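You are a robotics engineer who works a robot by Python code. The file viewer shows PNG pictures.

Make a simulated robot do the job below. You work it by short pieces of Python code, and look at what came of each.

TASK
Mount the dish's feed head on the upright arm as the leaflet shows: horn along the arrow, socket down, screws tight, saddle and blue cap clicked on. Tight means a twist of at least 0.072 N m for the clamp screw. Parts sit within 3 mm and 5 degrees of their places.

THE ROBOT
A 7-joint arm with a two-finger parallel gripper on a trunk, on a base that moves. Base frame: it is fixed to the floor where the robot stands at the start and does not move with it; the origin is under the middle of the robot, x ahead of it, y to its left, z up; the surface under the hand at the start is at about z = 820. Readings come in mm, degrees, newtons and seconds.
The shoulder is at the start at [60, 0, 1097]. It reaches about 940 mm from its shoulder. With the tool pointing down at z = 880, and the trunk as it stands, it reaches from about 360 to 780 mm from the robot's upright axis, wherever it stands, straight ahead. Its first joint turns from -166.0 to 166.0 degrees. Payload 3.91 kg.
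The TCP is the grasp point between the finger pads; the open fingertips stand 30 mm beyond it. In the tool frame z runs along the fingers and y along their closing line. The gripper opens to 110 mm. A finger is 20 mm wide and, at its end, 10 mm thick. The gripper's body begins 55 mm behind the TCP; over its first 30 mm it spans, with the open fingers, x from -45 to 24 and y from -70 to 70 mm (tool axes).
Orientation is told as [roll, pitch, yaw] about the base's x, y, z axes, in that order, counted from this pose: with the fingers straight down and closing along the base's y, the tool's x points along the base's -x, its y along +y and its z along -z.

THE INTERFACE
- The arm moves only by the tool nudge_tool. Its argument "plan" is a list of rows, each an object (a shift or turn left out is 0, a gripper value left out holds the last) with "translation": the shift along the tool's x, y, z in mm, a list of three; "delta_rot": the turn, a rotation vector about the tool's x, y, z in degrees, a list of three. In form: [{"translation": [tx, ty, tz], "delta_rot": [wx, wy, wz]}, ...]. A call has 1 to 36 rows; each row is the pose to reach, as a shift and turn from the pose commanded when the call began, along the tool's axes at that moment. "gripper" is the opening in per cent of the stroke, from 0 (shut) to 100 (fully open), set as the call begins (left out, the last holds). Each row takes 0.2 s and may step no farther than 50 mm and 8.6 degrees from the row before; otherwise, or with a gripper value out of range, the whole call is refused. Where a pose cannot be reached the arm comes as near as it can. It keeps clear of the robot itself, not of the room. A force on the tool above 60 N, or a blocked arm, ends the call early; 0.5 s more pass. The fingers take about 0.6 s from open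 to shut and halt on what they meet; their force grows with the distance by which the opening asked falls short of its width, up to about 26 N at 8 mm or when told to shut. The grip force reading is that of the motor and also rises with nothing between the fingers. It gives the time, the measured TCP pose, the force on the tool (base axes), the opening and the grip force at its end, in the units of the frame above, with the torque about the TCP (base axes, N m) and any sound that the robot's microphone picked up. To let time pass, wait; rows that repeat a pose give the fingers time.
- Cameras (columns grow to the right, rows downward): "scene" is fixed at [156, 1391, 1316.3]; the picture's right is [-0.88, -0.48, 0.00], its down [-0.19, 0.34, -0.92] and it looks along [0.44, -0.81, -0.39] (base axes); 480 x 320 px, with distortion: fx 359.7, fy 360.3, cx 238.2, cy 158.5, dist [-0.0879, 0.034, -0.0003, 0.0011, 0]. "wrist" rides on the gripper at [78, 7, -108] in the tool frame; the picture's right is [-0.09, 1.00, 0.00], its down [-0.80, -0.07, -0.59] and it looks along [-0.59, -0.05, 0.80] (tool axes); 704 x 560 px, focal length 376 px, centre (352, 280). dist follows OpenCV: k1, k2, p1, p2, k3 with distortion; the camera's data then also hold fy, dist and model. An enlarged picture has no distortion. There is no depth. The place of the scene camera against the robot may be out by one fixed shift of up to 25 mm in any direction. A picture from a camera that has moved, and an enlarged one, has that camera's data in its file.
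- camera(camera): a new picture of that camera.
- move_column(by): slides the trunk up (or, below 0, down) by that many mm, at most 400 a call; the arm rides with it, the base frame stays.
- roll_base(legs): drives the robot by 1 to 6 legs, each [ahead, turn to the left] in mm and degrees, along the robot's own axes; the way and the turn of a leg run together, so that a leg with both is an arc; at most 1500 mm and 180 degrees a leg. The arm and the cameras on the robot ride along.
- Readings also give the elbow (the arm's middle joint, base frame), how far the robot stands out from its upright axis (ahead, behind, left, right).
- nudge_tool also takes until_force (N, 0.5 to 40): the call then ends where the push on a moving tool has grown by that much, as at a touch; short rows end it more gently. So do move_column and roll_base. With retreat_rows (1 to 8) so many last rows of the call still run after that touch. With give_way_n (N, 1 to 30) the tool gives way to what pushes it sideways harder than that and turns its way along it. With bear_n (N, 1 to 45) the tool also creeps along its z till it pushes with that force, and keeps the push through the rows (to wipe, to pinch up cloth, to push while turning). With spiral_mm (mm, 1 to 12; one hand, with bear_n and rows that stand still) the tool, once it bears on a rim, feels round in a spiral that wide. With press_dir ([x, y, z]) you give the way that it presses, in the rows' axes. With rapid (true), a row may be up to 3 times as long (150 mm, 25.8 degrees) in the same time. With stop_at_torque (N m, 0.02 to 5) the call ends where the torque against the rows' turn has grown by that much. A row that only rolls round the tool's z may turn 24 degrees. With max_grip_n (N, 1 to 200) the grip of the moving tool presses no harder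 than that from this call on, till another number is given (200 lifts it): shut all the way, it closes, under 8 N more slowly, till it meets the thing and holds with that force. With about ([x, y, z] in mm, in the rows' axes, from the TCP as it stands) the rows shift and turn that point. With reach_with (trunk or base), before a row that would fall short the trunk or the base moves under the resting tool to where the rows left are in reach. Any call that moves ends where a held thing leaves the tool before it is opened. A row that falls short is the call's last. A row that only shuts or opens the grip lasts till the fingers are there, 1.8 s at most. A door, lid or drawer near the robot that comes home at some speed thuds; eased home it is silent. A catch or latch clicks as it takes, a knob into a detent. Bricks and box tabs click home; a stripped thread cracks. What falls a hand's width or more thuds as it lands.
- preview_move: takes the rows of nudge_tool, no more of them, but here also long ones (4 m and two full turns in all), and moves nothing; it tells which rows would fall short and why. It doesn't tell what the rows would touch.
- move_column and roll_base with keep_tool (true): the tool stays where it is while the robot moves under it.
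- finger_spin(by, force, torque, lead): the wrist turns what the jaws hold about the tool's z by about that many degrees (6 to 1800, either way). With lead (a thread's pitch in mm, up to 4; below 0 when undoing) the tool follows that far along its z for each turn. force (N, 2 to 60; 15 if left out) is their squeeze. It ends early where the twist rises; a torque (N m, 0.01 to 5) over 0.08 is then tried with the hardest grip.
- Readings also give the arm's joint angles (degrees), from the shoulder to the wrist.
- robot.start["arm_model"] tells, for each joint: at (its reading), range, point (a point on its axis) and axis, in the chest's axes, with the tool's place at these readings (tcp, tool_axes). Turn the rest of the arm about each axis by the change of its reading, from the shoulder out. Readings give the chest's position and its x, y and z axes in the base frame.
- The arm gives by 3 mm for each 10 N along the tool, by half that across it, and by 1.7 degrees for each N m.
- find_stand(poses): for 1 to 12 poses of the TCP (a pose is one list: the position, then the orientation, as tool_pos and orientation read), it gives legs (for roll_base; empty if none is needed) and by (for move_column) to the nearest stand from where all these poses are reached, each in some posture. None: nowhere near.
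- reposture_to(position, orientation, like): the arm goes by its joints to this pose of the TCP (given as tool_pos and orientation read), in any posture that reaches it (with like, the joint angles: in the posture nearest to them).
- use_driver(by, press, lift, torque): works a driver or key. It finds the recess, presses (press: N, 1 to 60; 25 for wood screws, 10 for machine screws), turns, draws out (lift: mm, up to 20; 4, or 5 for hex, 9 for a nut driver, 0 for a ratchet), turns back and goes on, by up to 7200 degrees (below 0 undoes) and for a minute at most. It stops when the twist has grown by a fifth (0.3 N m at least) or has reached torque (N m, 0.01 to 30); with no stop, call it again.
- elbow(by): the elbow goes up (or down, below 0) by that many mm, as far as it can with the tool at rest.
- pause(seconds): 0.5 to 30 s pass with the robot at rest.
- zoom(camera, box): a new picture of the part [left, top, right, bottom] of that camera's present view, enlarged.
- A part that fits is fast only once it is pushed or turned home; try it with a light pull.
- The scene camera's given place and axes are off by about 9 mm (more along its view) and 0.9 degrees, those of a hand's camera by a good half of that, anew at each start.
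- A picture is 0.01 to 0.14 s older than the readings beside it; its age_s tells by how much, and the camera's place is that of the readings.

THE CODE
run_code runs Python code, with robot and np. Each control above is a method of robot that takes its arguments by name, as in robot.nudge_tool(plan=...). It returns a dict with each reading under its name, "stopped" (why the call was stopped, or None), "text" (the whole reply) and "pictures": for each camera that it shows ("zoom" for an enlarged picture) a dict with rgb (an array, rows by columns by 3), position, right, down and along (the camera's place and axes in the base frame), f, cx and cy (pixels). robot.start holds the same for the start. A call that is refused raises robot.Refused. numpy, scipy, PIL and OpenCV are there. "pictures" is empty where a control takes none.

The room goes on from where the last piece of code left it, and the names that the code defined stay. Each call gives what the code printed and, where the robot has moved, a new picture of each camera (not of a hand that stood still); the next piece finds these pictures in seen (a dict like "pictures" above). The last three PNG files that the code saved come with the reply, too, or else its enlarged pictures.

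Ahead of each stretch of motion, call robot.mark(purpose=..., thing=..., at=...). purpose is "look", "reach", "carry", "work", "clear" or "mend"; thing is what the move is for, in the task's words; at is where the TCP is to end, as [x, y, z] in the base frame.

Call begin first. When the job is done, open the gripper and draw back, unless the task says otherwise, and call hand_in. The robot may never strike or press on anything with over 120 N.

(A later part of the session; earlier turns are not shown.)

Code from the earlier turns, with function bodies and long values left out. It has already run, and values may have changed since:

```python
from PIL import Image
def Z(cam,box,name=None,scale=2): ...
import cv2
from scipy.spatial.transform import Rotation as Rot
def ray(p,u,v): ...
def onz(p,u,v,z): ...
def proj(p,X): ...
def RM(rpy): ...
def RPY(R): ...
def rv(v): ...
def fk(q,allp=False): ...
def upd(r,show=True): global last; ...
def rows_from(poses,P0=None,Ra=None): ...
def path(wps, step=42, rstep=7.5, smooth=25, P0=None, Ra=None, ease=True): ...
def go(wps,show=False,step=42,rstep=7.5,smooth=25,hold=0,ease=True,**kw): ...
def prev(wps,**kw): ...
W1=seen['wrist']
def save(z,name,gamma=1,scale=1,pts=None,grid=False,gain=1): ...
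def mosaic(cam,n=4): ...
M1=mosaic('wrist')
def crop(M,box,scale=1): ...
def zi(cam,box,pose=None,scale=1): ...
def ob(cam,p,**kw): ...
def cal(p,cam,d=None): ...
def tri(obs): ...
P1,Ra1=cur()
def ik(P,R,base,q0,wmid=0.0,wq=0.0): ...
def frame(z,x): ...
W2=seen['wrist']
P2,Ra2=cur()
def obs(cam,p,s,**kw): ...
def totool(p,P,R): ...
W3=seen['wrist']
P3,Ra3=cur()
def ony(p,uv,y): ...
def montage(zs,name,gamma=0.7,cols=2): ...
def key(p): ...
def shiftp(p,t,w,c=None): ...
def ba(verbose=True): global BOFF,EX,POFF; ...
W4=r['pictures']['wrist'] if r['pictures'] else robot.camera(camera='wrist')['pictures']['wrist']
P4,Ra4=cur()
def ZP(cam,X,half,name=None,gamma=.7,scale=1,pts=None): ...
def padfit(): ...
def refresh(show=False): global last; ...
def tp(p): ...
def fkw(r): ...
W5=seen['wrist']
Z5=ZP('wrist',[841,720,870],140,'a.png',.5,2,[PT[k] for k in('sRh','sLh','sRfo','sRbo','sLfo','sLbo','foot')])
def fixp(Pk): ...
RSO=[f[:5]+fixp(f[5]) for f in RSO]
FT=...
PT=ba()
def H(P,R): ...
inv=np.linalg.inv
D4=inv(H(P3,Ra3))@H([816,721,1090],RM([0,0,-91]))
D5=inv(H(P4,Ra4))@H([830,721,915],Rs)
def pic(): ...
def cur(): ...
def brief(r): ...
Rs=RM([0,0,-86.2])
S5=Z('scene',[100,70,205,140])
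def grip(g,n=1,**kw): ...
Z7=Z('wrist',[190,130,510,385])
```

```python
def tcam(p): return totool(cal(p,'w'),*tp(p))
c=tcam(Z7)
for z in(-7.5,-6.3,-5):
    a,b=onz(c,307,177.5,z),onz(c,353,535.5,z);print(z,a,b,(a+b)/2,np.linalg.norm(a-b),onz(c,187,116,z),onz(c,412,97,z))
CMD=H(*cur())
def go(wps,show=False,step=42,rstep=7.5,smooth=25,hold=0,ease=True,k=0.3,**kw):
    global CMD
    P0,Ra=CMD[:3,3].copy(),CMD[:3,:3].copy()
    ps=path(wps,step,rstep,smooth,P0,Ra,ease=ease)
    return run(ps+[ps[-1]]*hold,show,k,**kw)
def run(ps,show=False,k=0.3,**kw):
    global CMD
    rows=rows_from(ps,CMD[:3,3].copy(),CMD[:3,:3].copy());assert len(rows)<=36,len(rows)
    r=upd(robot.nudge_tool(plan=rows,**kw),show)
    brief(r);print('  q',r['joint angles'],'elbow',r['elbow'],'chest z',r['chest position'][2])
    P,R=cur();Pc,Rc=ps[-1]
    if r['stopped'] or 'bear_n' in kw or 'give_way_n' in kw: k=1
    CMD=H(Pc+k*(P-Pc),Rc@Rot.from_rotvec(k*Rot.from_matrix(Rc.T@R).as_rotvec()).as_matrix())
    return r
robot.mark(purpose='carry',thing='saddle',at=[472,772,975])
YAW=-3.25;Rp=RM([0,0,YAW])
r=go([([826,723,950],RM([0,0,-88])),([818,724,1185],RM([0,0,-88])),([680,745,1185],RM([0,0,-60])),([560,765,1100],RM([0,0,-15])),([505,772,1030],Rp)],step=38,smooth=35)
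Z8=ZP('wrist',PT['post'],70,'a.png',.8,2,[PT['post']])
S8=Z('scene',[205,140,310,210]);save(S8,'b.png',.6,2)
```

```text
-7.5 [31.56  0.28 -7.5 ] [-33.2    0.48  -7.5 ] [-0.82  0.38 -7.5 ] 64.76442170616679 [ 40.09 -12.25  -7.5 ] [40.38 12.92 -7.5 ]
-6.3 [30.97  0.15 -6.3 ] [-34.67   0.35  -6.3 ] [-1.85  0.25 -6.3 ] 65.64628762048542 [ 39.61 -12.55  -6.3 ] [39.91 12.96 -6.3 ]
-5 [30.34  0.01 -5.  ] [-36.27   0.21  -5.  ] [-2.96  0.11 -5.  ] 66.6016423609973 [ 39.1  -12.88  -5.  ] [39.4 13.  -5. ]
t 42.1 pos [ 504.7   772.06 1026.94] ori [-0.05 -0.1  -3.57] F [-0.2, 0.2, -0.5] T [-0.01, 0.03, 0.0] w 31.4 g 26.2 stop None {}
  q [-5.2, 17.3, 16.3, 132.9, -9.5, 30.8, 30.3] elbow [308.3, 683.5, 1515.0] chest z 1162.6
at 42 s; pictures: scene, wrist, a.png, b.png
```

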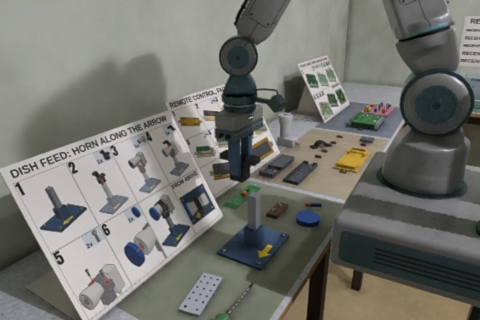

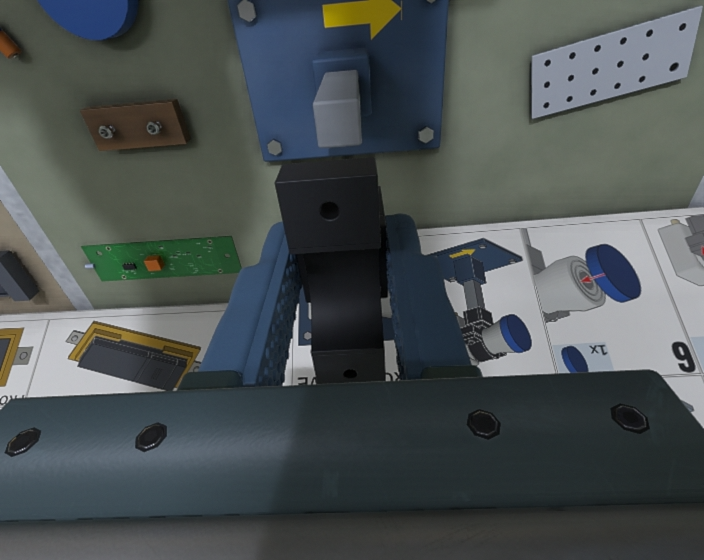

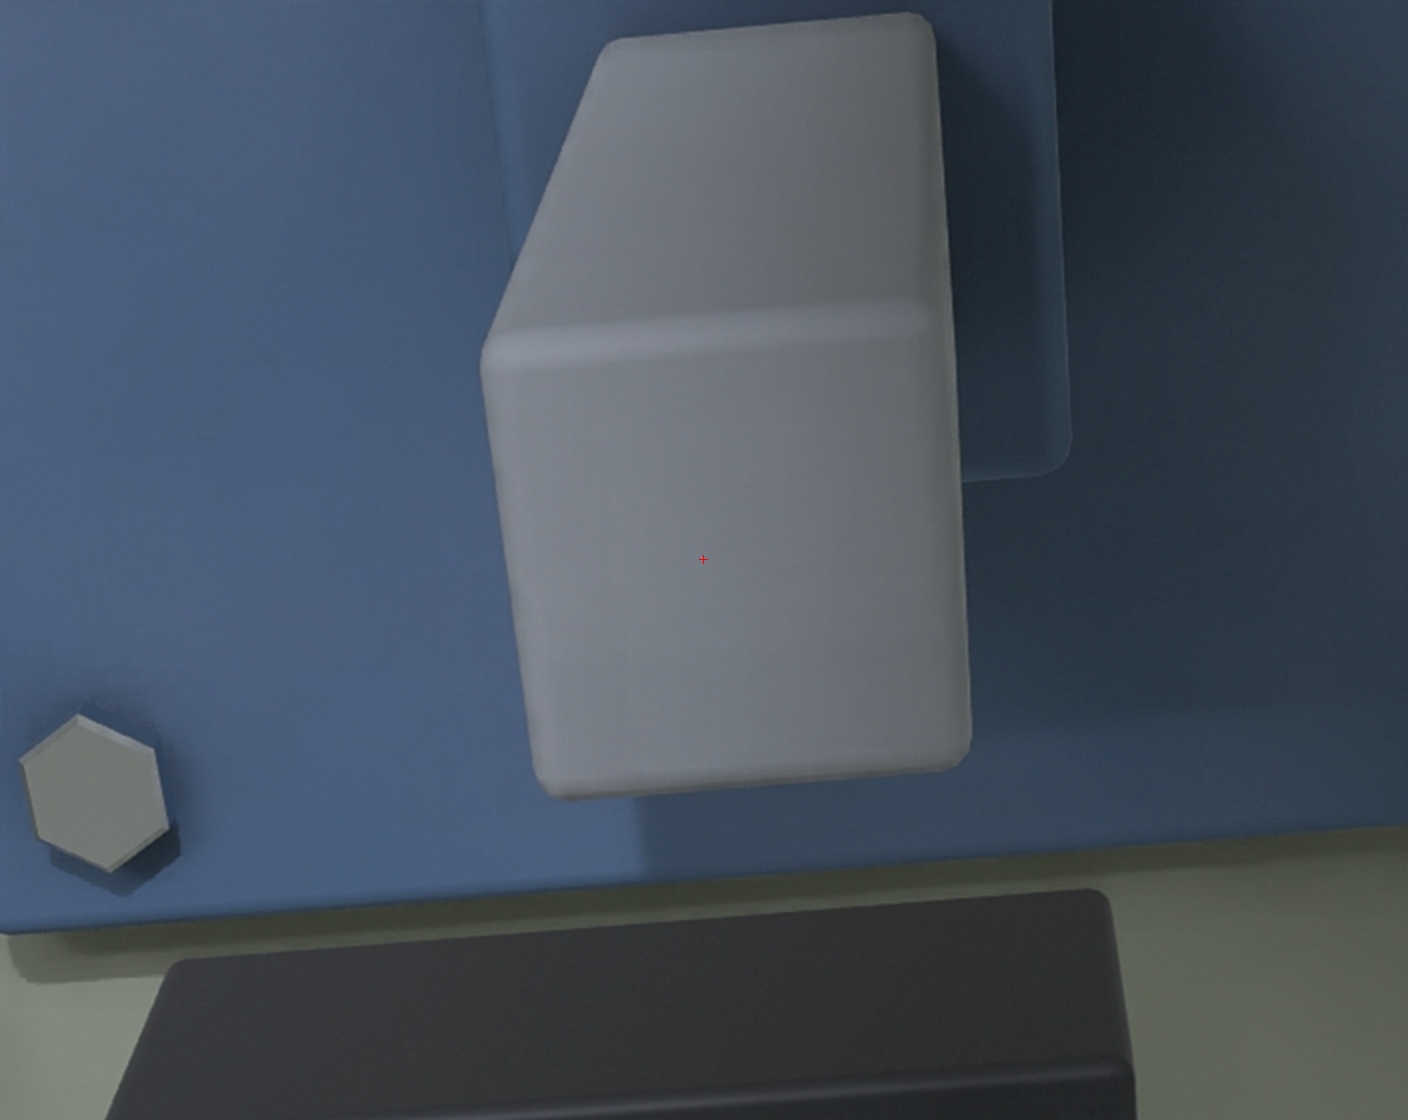

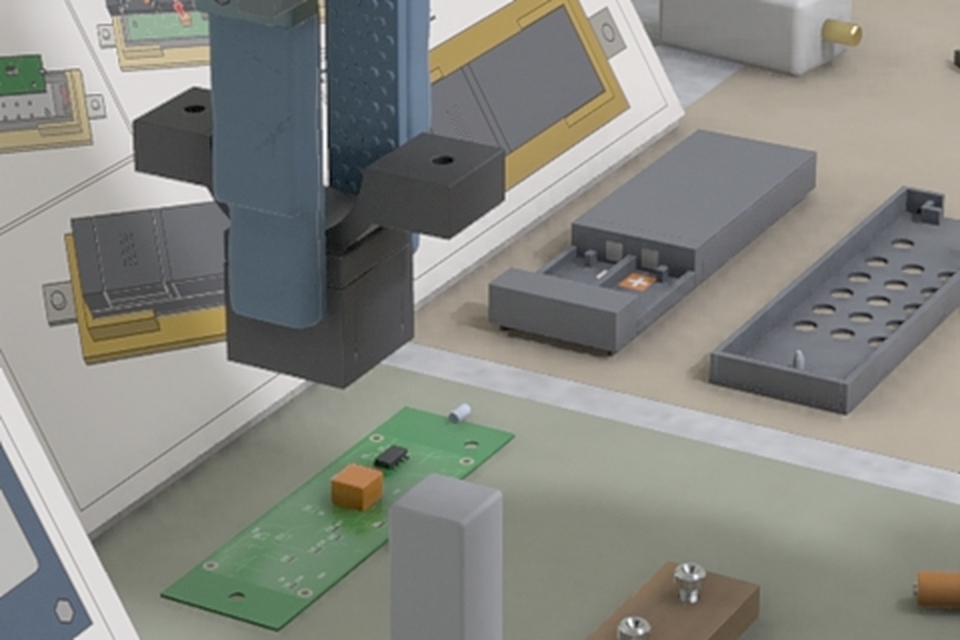

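```python
Z8b=Z('wrist',[70,0,450,302]);save(Z8b,'a.png',.7,2)
S8b=Z('scene',[205,195,325,275]);save(S8b,'b.png',.7,2)
c=cal(Z8,'w')
for z in (948.5,950):
    pts=[onz(c,u/2,v/2,z) for u,v in ((485,400),(531,740),(955,370),(970,710),(600,798),(920,773))];print(np.array(pts))
```

```text
[[466.14 763.74 948.5 ]
 [480.47 762.92 948.5 ]
 [467.74 783.85 948.5 ]
 [481.89 782.72 948.5 ]
 [483.46 765.54 948.5 ]
 [484.35 780.13 948.5 ]]
[[465.83 763.94 950.  ]
 [480.04 763.13 950.  ]
 [467.42 783.88 950.  ]
 [481.45 782.76 950.  ]
 [483.   765.72 950.  ]
 [483.88 780.18 950.  ]]
at 42 s; pictures: a.png, b.png
```

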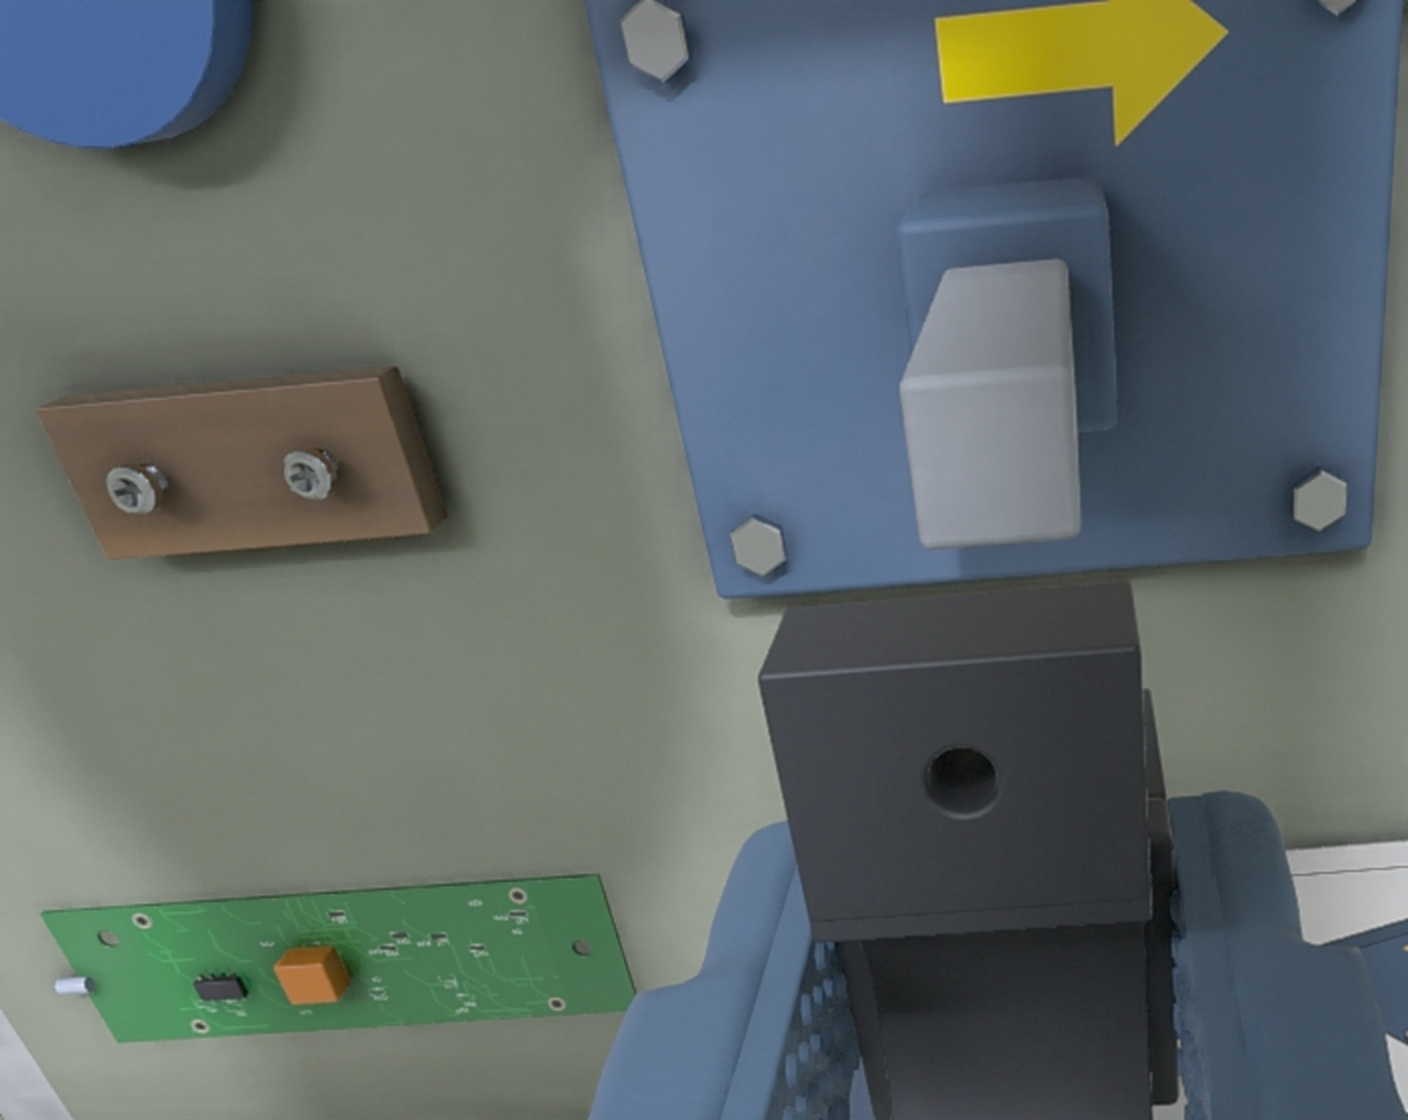

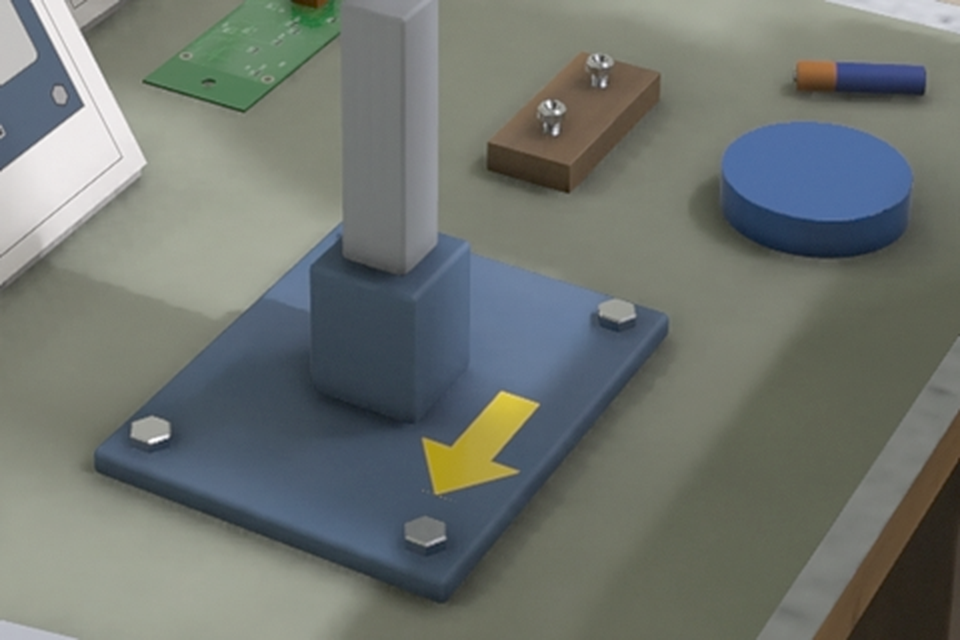

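```python
obs('w',Z8b,2,bNR=(655,40),bFR=(758,547),bFL=(1320,501),arrow=(1229,32),sc1=(308,475),sc2=(131,490),pcbh=(581,946),pcbl=(517,895),pcbr=(556,1003),pcb2=(598,876),pcb3=(41,913),pcb4=(118,1043))
obs('w',Z8,2,post=(737,556))
obs('s',S8b,2,bFL=(151,429),bNL=(425,532),bNR=(617,311),pcbh=(209,83))
obs('s',S8,2,post=(446,498))
PT=ba(False)
for k in('bNR','bFR','bFL','bNL','post','sc1','sc2','sRh','sLh','pcb1'):print(k,PT[k])
print((PT['bNR']+PT['bFR']+PT['bFL']+PT['bNL'])/4)
for a,b in(('bFR','bFL'),('bNR','bNL'),('bNR','bFR'),('bNL','bFL')):
    d=PT[b]-PT[a];print(np.degrees(np.arctan2(d[1],d[0])),np.linalg.norm(d))
P8,R8=tp(Z8)
ha=tri([(tcam(Z8b),(961/2,782/2)),(totool(cal(S8,'s'),P8,R8),(442/2,160/2))]);hb=tri([(tcam(Z7),(353,535.5)),(totool(cal(S8,'s'),P8,R8),(194/2,109/2))]);print(ha,hb)
c=cal(Z8,'w');z=PT['post'][2]-1;print(np.array([onz(c,u/2,v/2,z) for u,v in ((485,400),(531,740),(955,370),(970,710),(600,798),(920,773),(737,556))]))
print(onz(tcam(Z8b),961/2,782/2,-6),onz(tcam(Z7),307,177.5,-6),onz(tcam(Z7),353,535.5,-6))
```

```text
{'s': array([-9.12,  1.02, 25.07,  0.94, -0.2 ,  1.23]), 'w': array([ 3.44, -5.03, 11.56, -0.38,  0.06, -0.64])} [  0.76  23.53  45.96  25.2  -64.15] [[ 0.66  0.4  -0.05]
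 [ 0.44 -1.24 -0.04]] 44.40885264604779
[[-0.02 -0.06  0.17 -0.02 -0.08 -0.01]
 [-0.06  0.08  0.01  0.03  0.02  0.02]
 [ 0.11 -0.    0.08  0.01 -0.06  0.  ]
 [ 0.23  0.09 -0.29  0.03 -0.07 -0.01]
 [-0.07 -0.58  0.1  -0.08  0.    0.01]
 [-0.13  0.6  -0.42  0.05  0.01 -0.01]
 [ 0.   -0.09  0.32 -0.    0.01  0.05]]
bNR [427.99 718.14 831.66]
bFR [513.64 713.18 831.25]
bFL [520.22 828.47 831.52]
bNL [434.61 833.33 831.38]
post [473.68 773.26 949.75]
sc1 [485.91 630.78 839.35]
sc2 [483.73 594.99 839.28]
sRh [841.99 688.29 873.98]
sLh [837.29 754.07 873.6 ]
pcb1 [631.52 647.22 820.98]
[474.12 773.28 831.45]
86.73415594095243 115.47983557461744
86.71061864705318 115.37132358265328
-3.31870855677401 85.79538684004675
-3.2462123709068496 85.74709146953255
[31.23  0.31 -7.55] [-34.7    0.41  -6.93]
[[466.05 763.78 948.75]
 [480.37 762.96 948.75]
 [467.66 783.87 948.75]
 [481.79 782.74 948.75]
 [483.35 765.57 948.75]
 [484.25 780.14 948.75]
 [473.84 773.44 948.75]]
[30.75  0.07 -6.  ] [30.82  0.11 -6.  ] [-35.08   0.31  -6.  ]
at 42 s; pictures: none, as the robot has not moved
```

```python
POST=np.array([473.9,773.3,950]);YAW=-3.28;Rp=RM([0,0,YAW])
r=go([([476,773.2,1015],Rp),([472.1,773.2,1001],Rp)],step=14,smooth=8,hold=2)
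S9=Z('scene',[215,150,305,210]);save(S9,'b.png',.6,2)
```

```text
t 43.7 pos [ 473.67  772.77 1001.1 ] ori [ 0.01 -0.08 -3.57] F [0.0, 0.1, -1.1] T [0.03, 0.0, 0.05] w 31.4 g 26.2 stop None {'mean force': [0.02, -0.43, -0.7]}
  q [-5.7, 18.6, 17.3, 138.7, -13.6, 24.0, 36.1] elbow [320.1, 685.5, 1509.1] chest z 1162.6
at 44 s; pictures: scene, wrist, b.png
```

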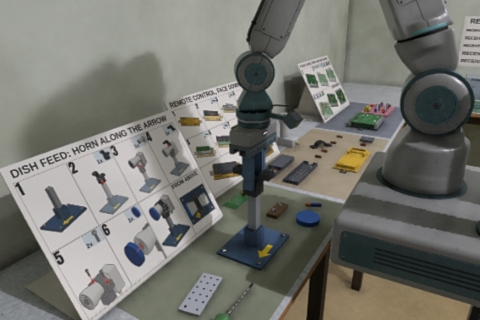

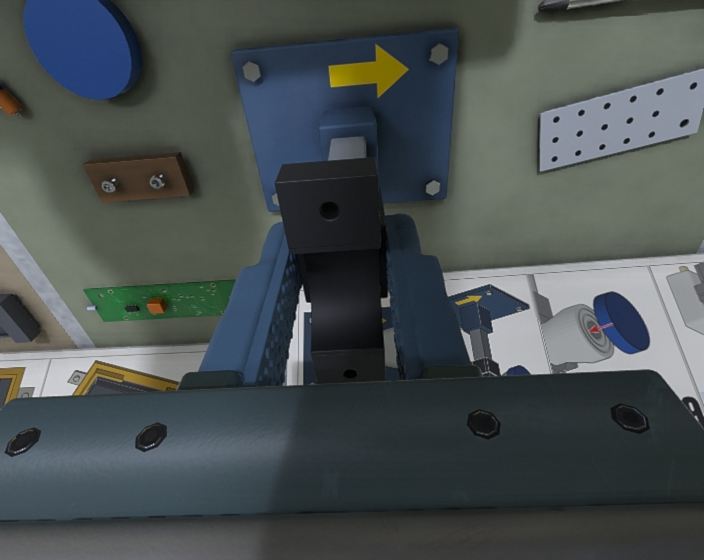

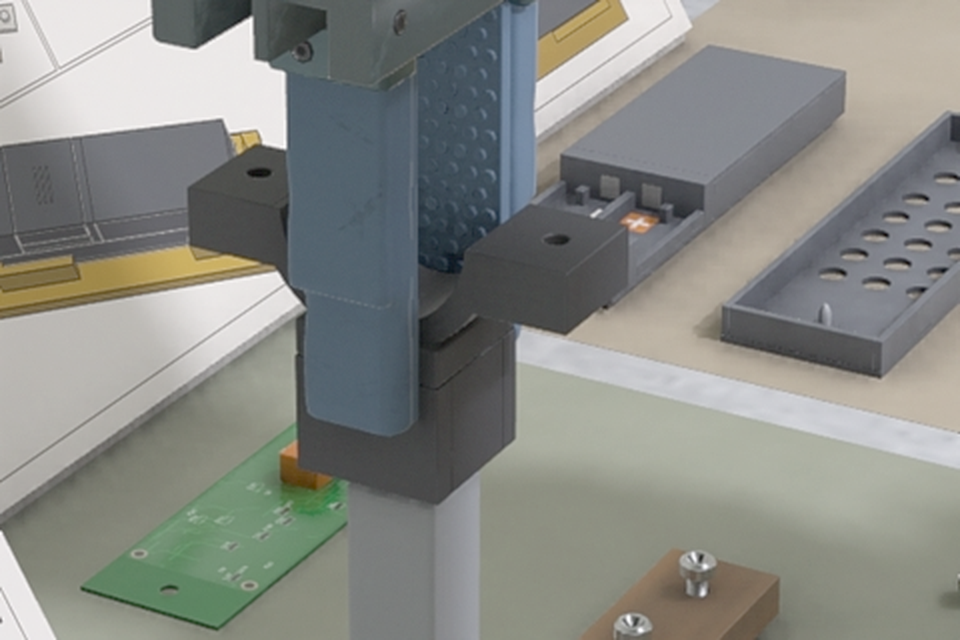

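```python
def sync():
    global CMD
    CMD=H(*cur())
sync()
r=go([([472.1,773.2,999.5],Rp),([472.1,773.2,996],Rp),([472.1,773.2,968],Rp)],step=2.5,smooth=0,until_force=6)
S9=Z('scene',[215,160,305,220]);save(S9,'b.png',.6,2)
```

```text
t 47.2 pos [472.44 774.32 972.71] ori [ 0.24 -0.1  -3.04] F [1.6, -3.5, -1.4] T [0.13, -0.09, 0.05] w 31.4 g 25.9 stop stopped in row 15: the force on the tool changed by as much as was asked; the commanded pose now lies on the row's line, as far along as the tool got {'heard': 'snap', 'stopped in row 15': "the force on the tool changed by as much as was asked; the commanded pose now lies on the row's line, as far along as the tool got"}
  q [-9.1, 23.0, 13.9, 139.5, -16.9, 18.6, 39.0] elbow [345.8, 697.9, 1496.1] chest z 1162.5
at 47 s; pictures: scene, wrist, b.png
```

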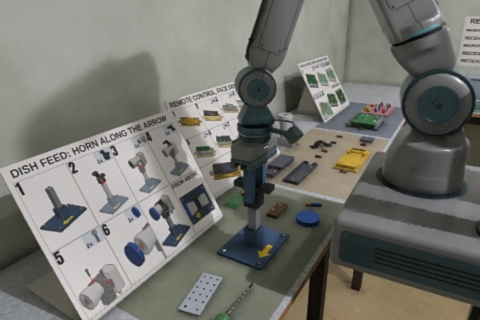

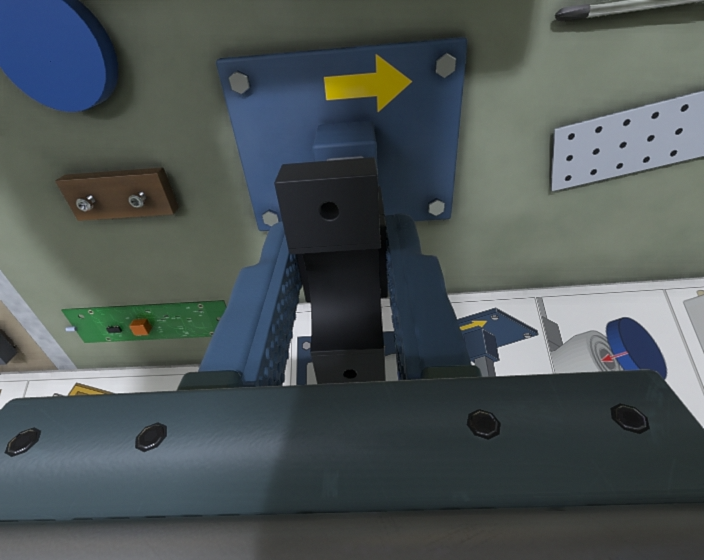

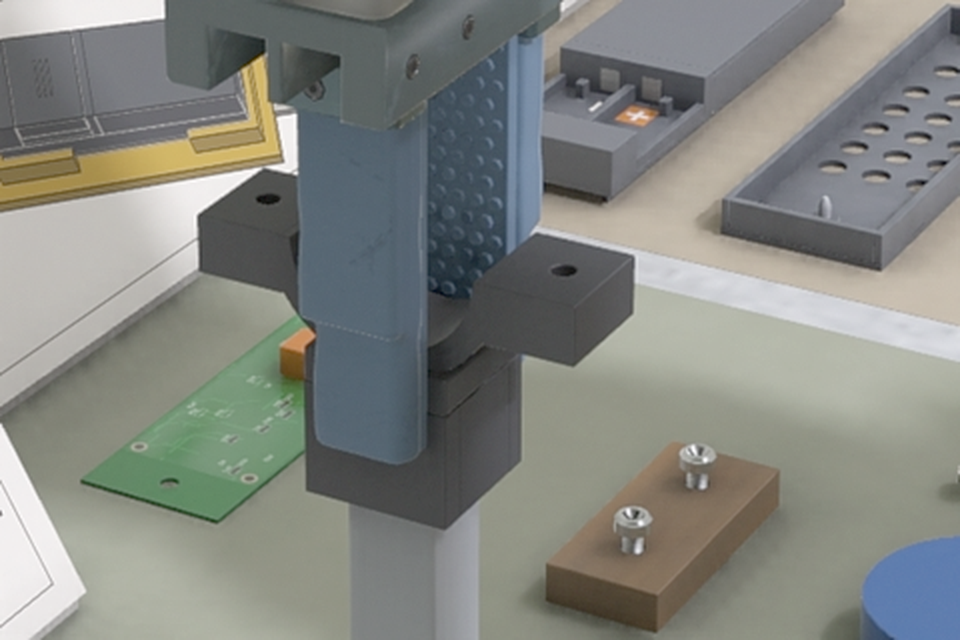

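```python
robot.mark(purpose='work',thing='saddle',at=[472.4,774,973])
P,R=cur()
r=run([(P+[0,-0.5,1.0],R),(P+[0,-0.7,1.8],R),(P+[0,-0.7,1.8],R),(P+[0,-0.7,1.8],R)],k=0)
```

```text
t 48.0 pos [472.41 774.3  972.69] ori [ 0.23 -0.08 -3.03] F [1.1, -3.3, -8.2] T [0.14, -0.13, -0.03] w 31.4 g 26.3 stop None {'mean force': [2.47, -2.9, -8.35]}
  q [-9.1, 22.9, 13.9, 139.6, -16.9, 18.6, 39.0] elbow [345.8, 697.9, 1496.1] chest z 1162.5
at 48 s; pictures: scene, wrist
```

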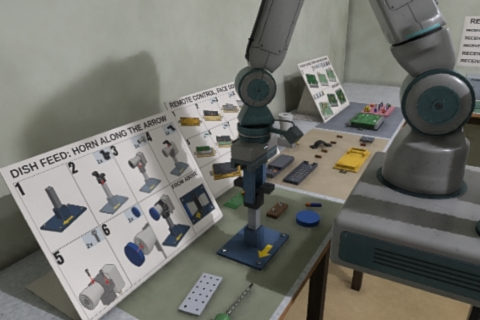

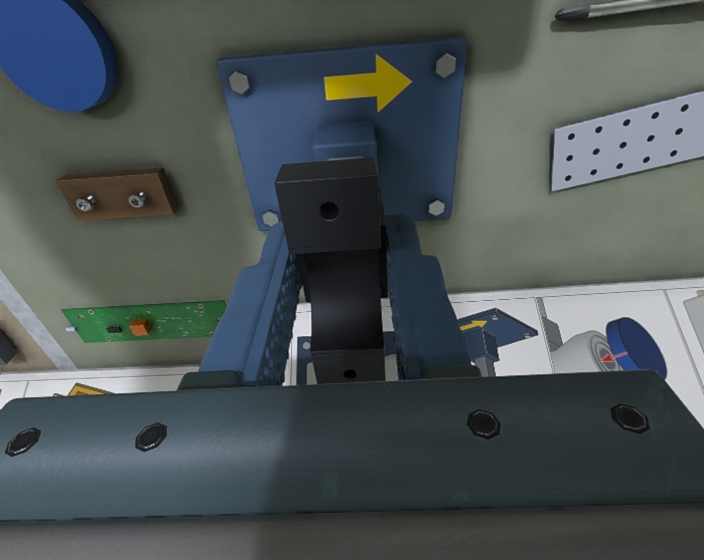

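```python
def rect(p,O,U,V,w,h,s):
    # picture of the plane O+aU+bV, s px per mm
    a,b=np.meshgrid((np.arange(w*s)+.5)/s,(np.arange(h*s)+.5)/s);X=np.array(O)+a[...,None]*np.array(U)+b[...,None]*np.array(V)
    uv=(proj(p,X.reshape(-1,3))-.5).reshape(h*s,w*s,2).astype(np.float32)
    return cv2.remap(p['rgb'],uv[...,0],uv[...,1],cv2.INTER_CUBIC)
SL=Z('scene',[160,178,240,231]);
U=np.array([-np.sin(np.radians(3.3)),-np.cos(np.radians(3.3)),0]);V=PT['dishBR']-PT['dishTL'];V-=U*(V@U);V/=np.linalg.norm(V);print(V)
O=PT['dishBR']-U*120-V*130
a=rect(cal(M1,'w'),O,U,V,120,120,6);b=rect(cal(SL,'s'),O,U,V,120,120,6)
Image.fromarray((255*(np.hstack([a,b])/255.)**.7).astype(np.uint8)).save('a.png')
SN=Z('scene',[248,103,328,156]);c=cal(SN,'s');hc=np.array([662.5,119.1,0]);d=hc-c['position'];d[2]=0;d/=np.linalg.norm(d);Uh=np.array([d[1],-d[0],0])
a=rect(c,hc+[0,0,950]-Uh*50,Uh,[0,0,-1],130,145,6);Image.fromarray((255*(a/255.)**.7).astype(np.uint8)).save('b.png')
```

```text
[-0.49  0.03 -0.87]
at 48 s; pictures: a.png, b.png
```

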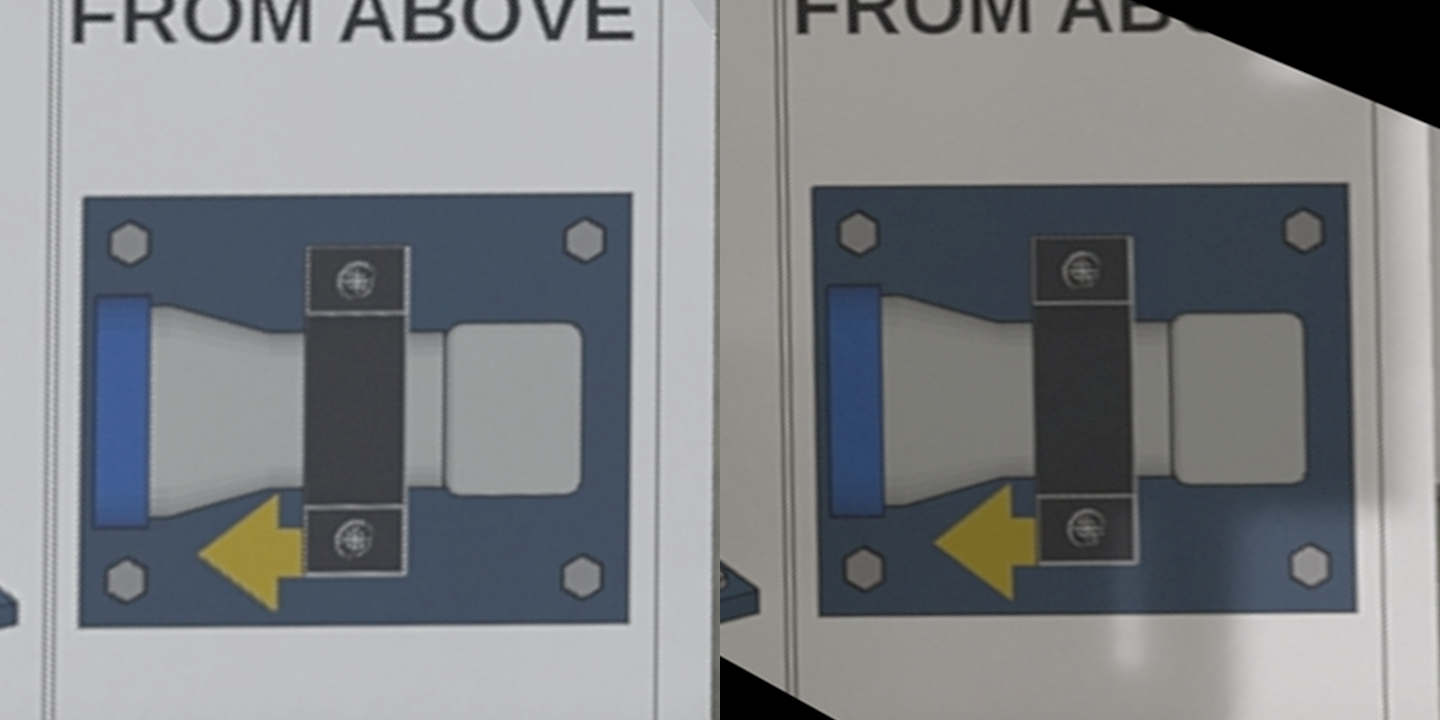

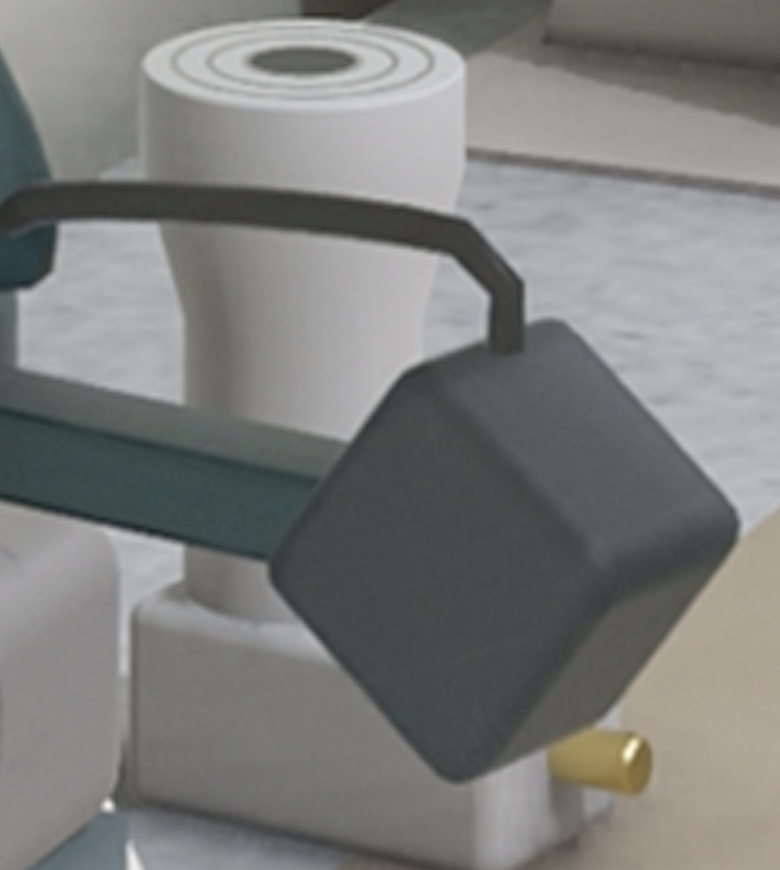

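```python
sa=np.radians(169.1);s=np.array([np.cos(sa),np.sin(sa),0]);lat=np.array([s[1],-s[0],0]);print(lat)
LEAN=10
zt_=-(np.array([0,0,1])*np.cos(np.radians(LEAN))+lat*np.sin(np.radians(LEAN)))
Rl=frame(zt_,lat);print(RPY(Rl),Rl[:,1])
G=np.array([662.5,119.1,932]);Pl=G-8*zt_
def prevp(ps):
    r=robot.preview_move(plan=rows_from(ps,CMD[:3,3].copy(),CMD[:3,:3].copy()));print(len(ps),r['text']);return r
def pth(wps,**kw): return path(wps,P0=CMD[:3,3].copy(),Ra=CMD[:3,:3].copy(),**kw)
wps=[([474,772,1060],Rp),([560,450,1075],RM([0,0,-50])),(Pl-zt_*75,Rl),(Pl,Rl)]
r=prevp(pth(wps))
BASE=(105.2,666.5,-1.97,1162.5)
print(ik(Pl,Rl,BASE,[45,60,0,40,0,70,55],1.0)[:2])
h=rv([0,0,YAW])@np.array([0,1.,0]);ex=rv([0,0,YAW])@np.array([1.,0,0])
Rf=frame(-(h*np.cos(np.radians(LEAN))+ex*np.sin(np.radians(LEAN))),ex);print(Rf)
for d in (63,110):print(ik(POST+h*d+[0,0,29],Rf,BASE,[-80,70,-50,90,-10,90,-130],1.0))
```

```text
[0.19 0.98 0.  ]
[   0.   -10.  -100.9] [ 0.98 -0.19  0.  ]
21 every row is in reach
(array([41.5 , 74.18, -5.91, 36.64, -2.91, 63.67, 57.24]), np.float64(0.003542538967820557))
[[ 0.97 -0.   -0.23]
 [-0.23  0.   -0.97]
 [ 0.    1.   -0.  ]]
(array([ -69.47,   69.49,  -29.16,   95.21,  -18.15,   97.99, -121.28]), np.float64(0.0039039345837041037), array([[ 165.16,  664.34, 1002.6 ],
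       [ 165.15,  664.33, 1162.6 ],
       [ 206.02,  762.94, 1202.6 ],
       [ 322.79,  996.78, 1264.81],
       [ 397.83, 1031.62, 1180.46],
       [ 524.58, 1035.72,  979.01],
       [ 508.5 ,  967.59,  979.01]]))
(array([ -71.72,   72.33,  -30.4 ,   86.74,  -15.42,  104.59, -123.91]), np.float64(0.0054653924047401705), array([[ 165.16,  664.34, 1002.6 ],
       [ 165.15,  664.33, 1162.6 ],
       [ 202.77,  766.2 , 1197.26],
       [ 311.87, 1006.66, 1246.87],
       [ 388.4 , 1053.81, 1170.19],
       [ 527.27, 1082.64,  979.01],
       [ 511.19, 1014.51,  979.02]]))
at 48 s; pictures: scene, wrist
```

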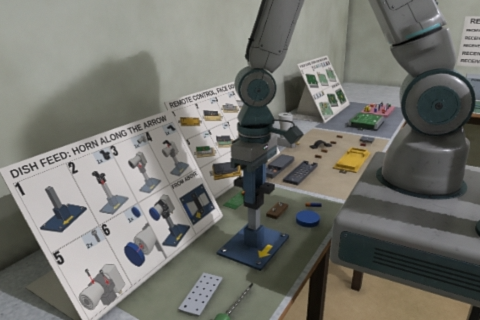

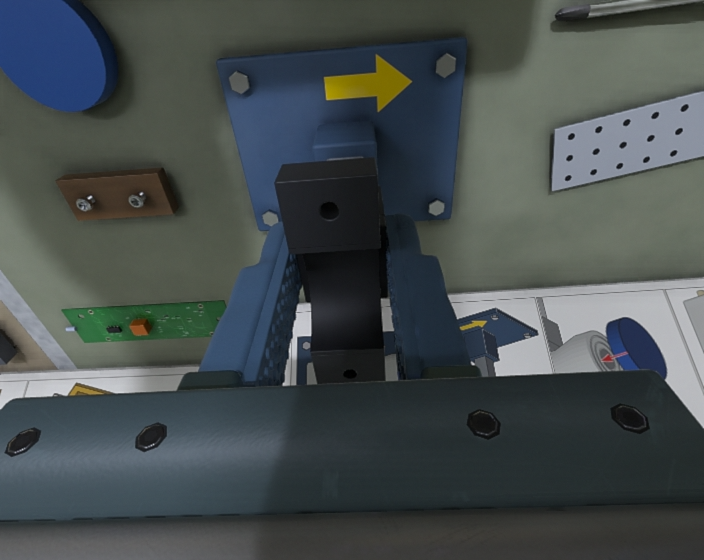

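```python
robot.mark(purpose='clear',thing='saddle',at=[472,773,974])
grip(75)
robot.mark(purpose='reach',thing='feed head',at=[float(x) for x in Pl.round()])
r=go([([478,768,1060],Rp),([560,450,1075],RM([0,0,-50])),(Pl-zt_*65,Rl)],smooth=35)
Z10=ZP('wrist',[650,121,900],130,'a.png',.8,2,[PT['horn'],PT['sock']])
Z10c=ZP('wrist',[526,82,825],75,'b.png',.6,2,[PT['ch1'],PT['ch2']])
S10=Z('scene',[215,160,305,220]);save(S10,'c.png',.6,2)
```

```text
t 49.2 pos [472.31 774.45 972.49] ori [ 0.25 -0.08 -3.03] F [0.1, -0.7, 0.0] T [0.01, -0.01, -0.02] w 82.4 g 0.1 stop None {'mean force': [0.19, 0.03, -0.04]}
t 53.7 pos [ 663.36  130.07 1002.47] ori [  -0.44   -9.96 -100.89] F [-0.1, -0.2, -0.1] T [-0.02, 0.01, -0.01] w 82.4 g 0.1 stop None {}
  q [37.4, 68.0, -15.8, 39.8, 6.6, 67.6, 53.9] elbow [441.8, 422.8, 1268.2] chest z 1162.0
at 54 s; pictures: scene, wrist, a.png, b.png, c.png
```

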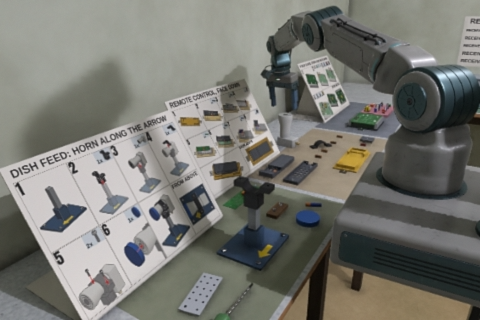

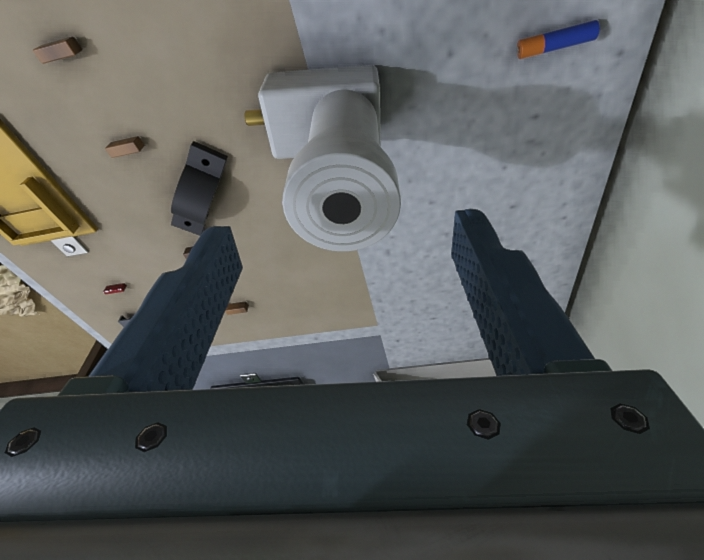

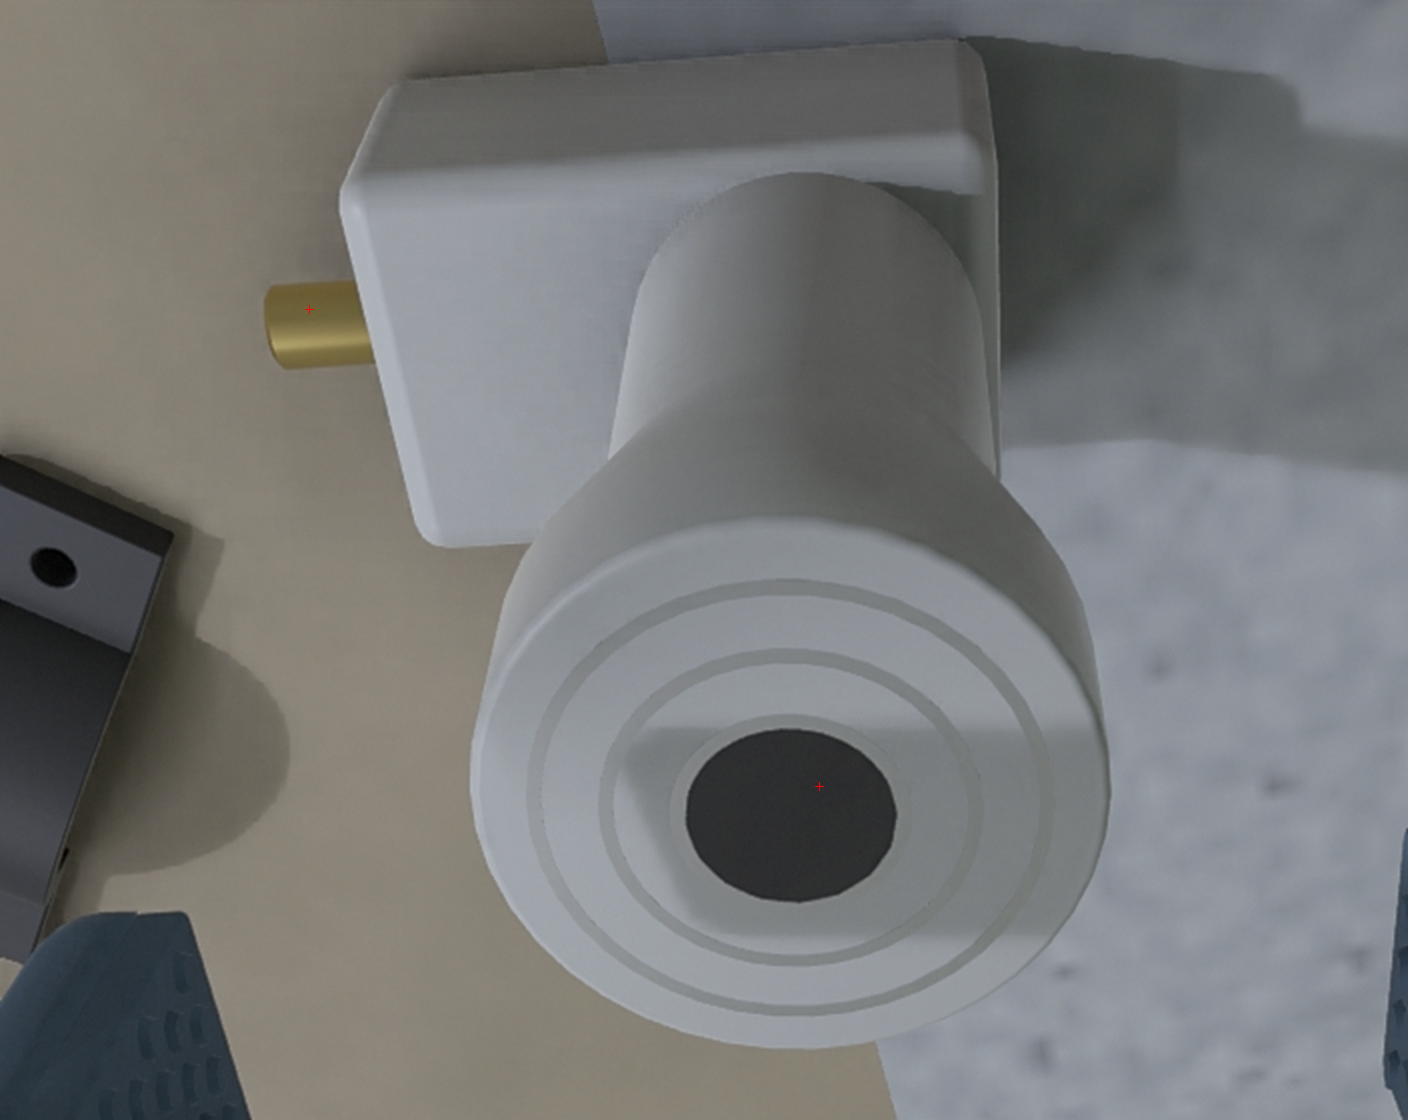

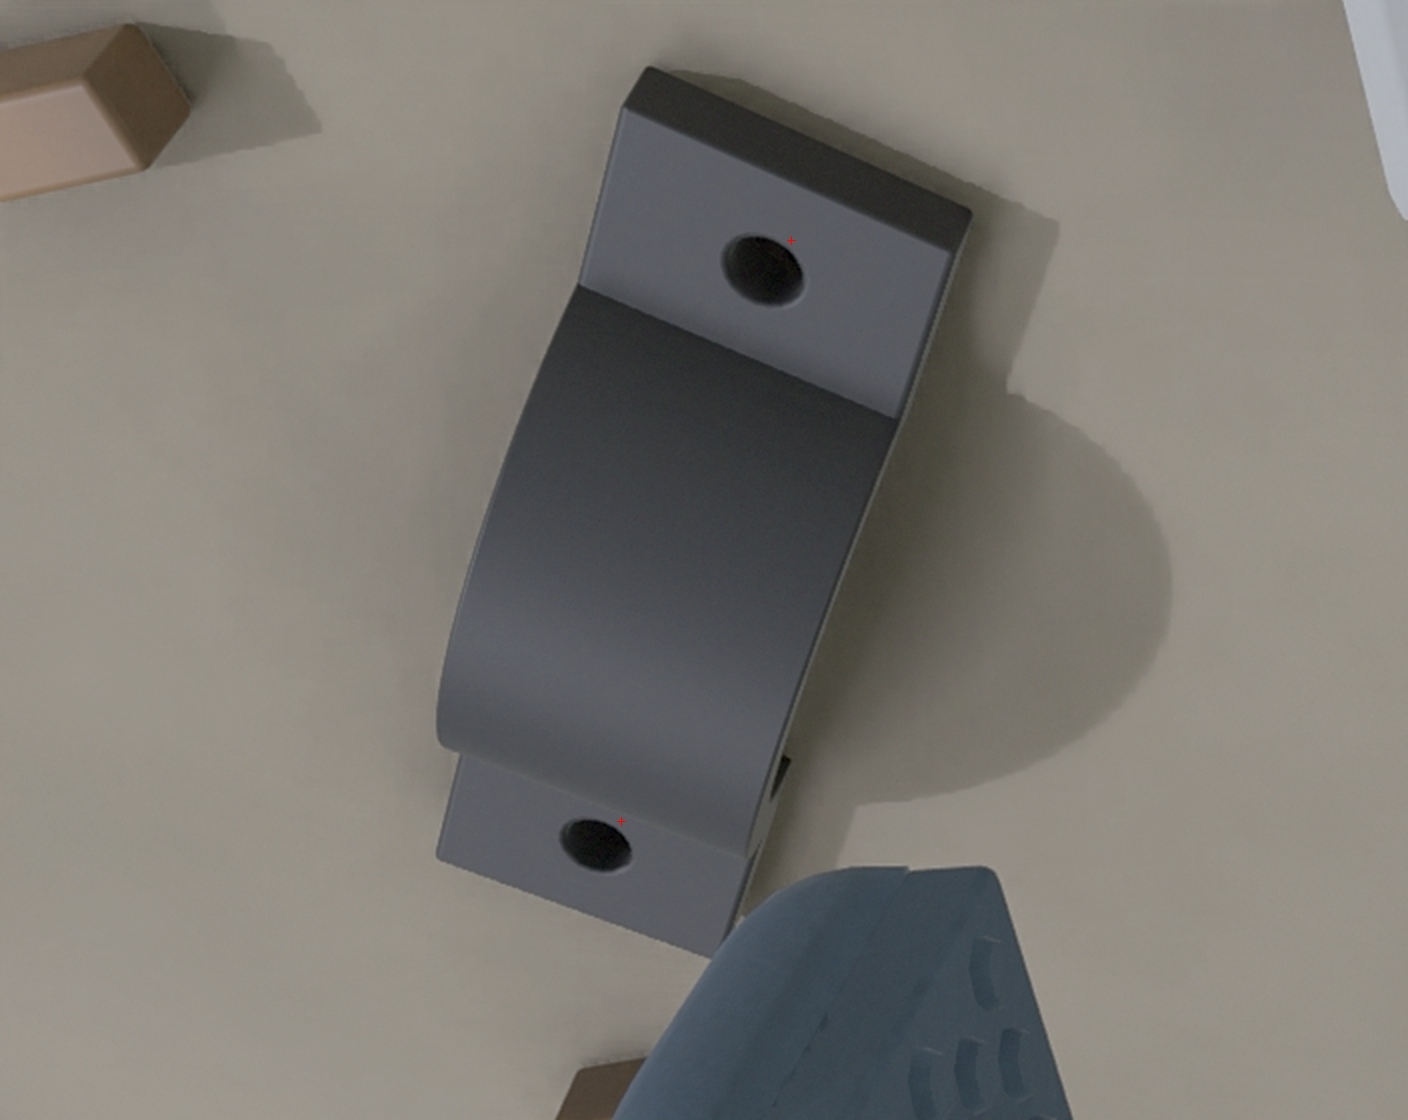

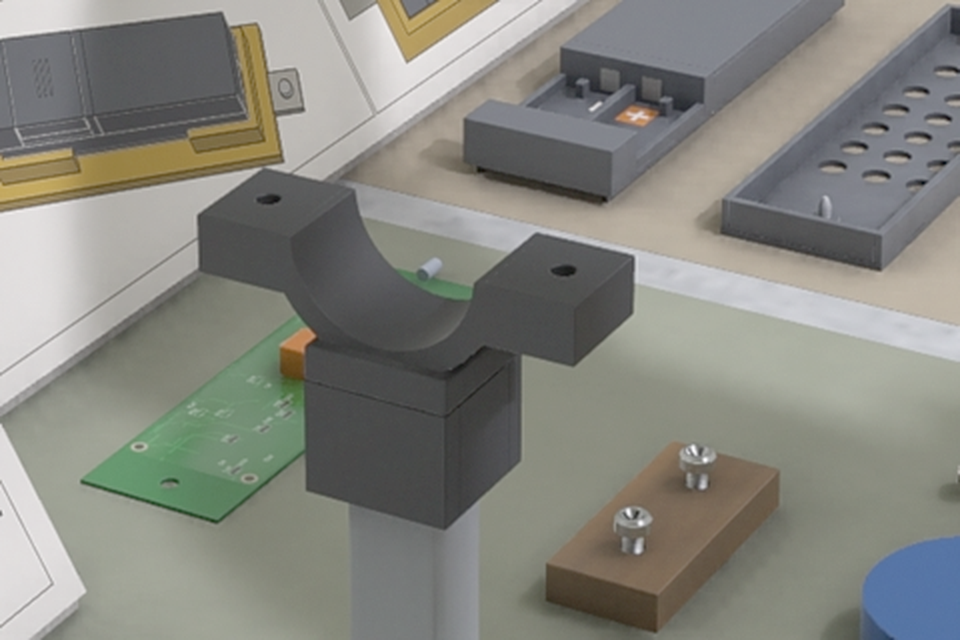

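```python
obs('w',Z10,2,horn=(791,817));obs('w',Z10c,2,ch2=(763,270),ch1=(595,845))
PT=ba(False)
for k in('horn','ch1','ch2','post'):print(k,PT[k])
def circ(P):
    P=np.array(P)[:,:2];A=np.c_[2*P,np.ones(len(P))];x=np.linalg.lstsq(A,(P**2).sum(1),rcond=None)[0];r=np.sqrt(x[2]+x[0]**2+x[1]**2);return x[:2],r,np.std(np.linalg.norm(P-x[:2],axis=1))
c=cal(Z10,'w')
for z in(938,940,942):
    print(z,onz(c,791/2,817/2,z),circ([onz(c,u/2,v/2,z-.5) for u,v in((471,785),(1111,790),(795,1049),(570,968),(1000,978))]))
def ang(a,b):d=b-a;return np.degrees(np.arctan2(d[1],d[0]))
print(ang(onz(c,950/2,40/2,822),onz(c,430/2,78/2,822)),ang(onz(c,415/2,522/2,854),onz(c,342/2,220/2,854)),ang(onz(c,791/2,817/2,940),onz(c,275/2,327/2,837)))
print(onz(c,950/2,40/2,822),onz(c,430/2,78/2,822),onz(c,415/2,522/2,854),onz(c,480/2,545/2,854),onz(c,998/2,300/2,854))
```

```text
{'s': array([-11.19,   2.41,  24.67,   1.02,  -0.05,   1.26]), 'w': array([ 3.57, -5.  , 11.58, -0.36,  0.01, -0.6 ])} [  0.77  23.33  46.11  25.29 -64.04] [[-0.75  1.2  -0.11]
 [-0.43 -1.19 -0.07]] 49.91773123704661
[[ 0.06 -0.06  0.16 -0.02 -0.1  -0.  ]
 [-0.07  0.09  0.02  0.04  0.02  0.01]
 [-0.02 -0.03  0.36 -0.01 -0.07 -0.  ]
 [ 0.16 -0.   -0.3   0.01 -0.06 -0.03]
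 [-0.02 -0.9   0.14 -0.11 -0.01 -0.01]
 [-0.08  0.26 -0.5   0.04  0.   -0.01]
 [-0.05 -0.02  0.34  0.    0.01  0.03]
 [ 0.37  0.43 -0.5   0.05 -0.05  0.01]]
horn [659.53 118.94 941.2 ]
ch1 [500.91  59.05 825.67]
ch2 [547.14 106.48 825.8 ]
post [473.68 773.35 949.35]
938 [658.07 115.58 938.  ] (array([658.07, 115.86]), np.float64(27.581817048294187), np.float64(0.31341122655456544))
940 [658.52 116.97 940.  ] (array([658.52, 117.23]), np.float64(27.20457475593972), np.float64(0.3091246355246613))
942 [658.98 118.35 942.  ] (array([658.97, 118.61]), np.float64(26.82733246357697), np.float64(0.30483804449477786))
168.3224033087545 78.51946253955867 166.96804362969218
[681.23 135.85 822.  ] [621.06 148.29 822.  ] [607.49 111.29 854.  ] [613.91 106.36 854.  ] [681.5  118.56 854.  ]
at 54 s; pictures: none, as the robot has not moved
```

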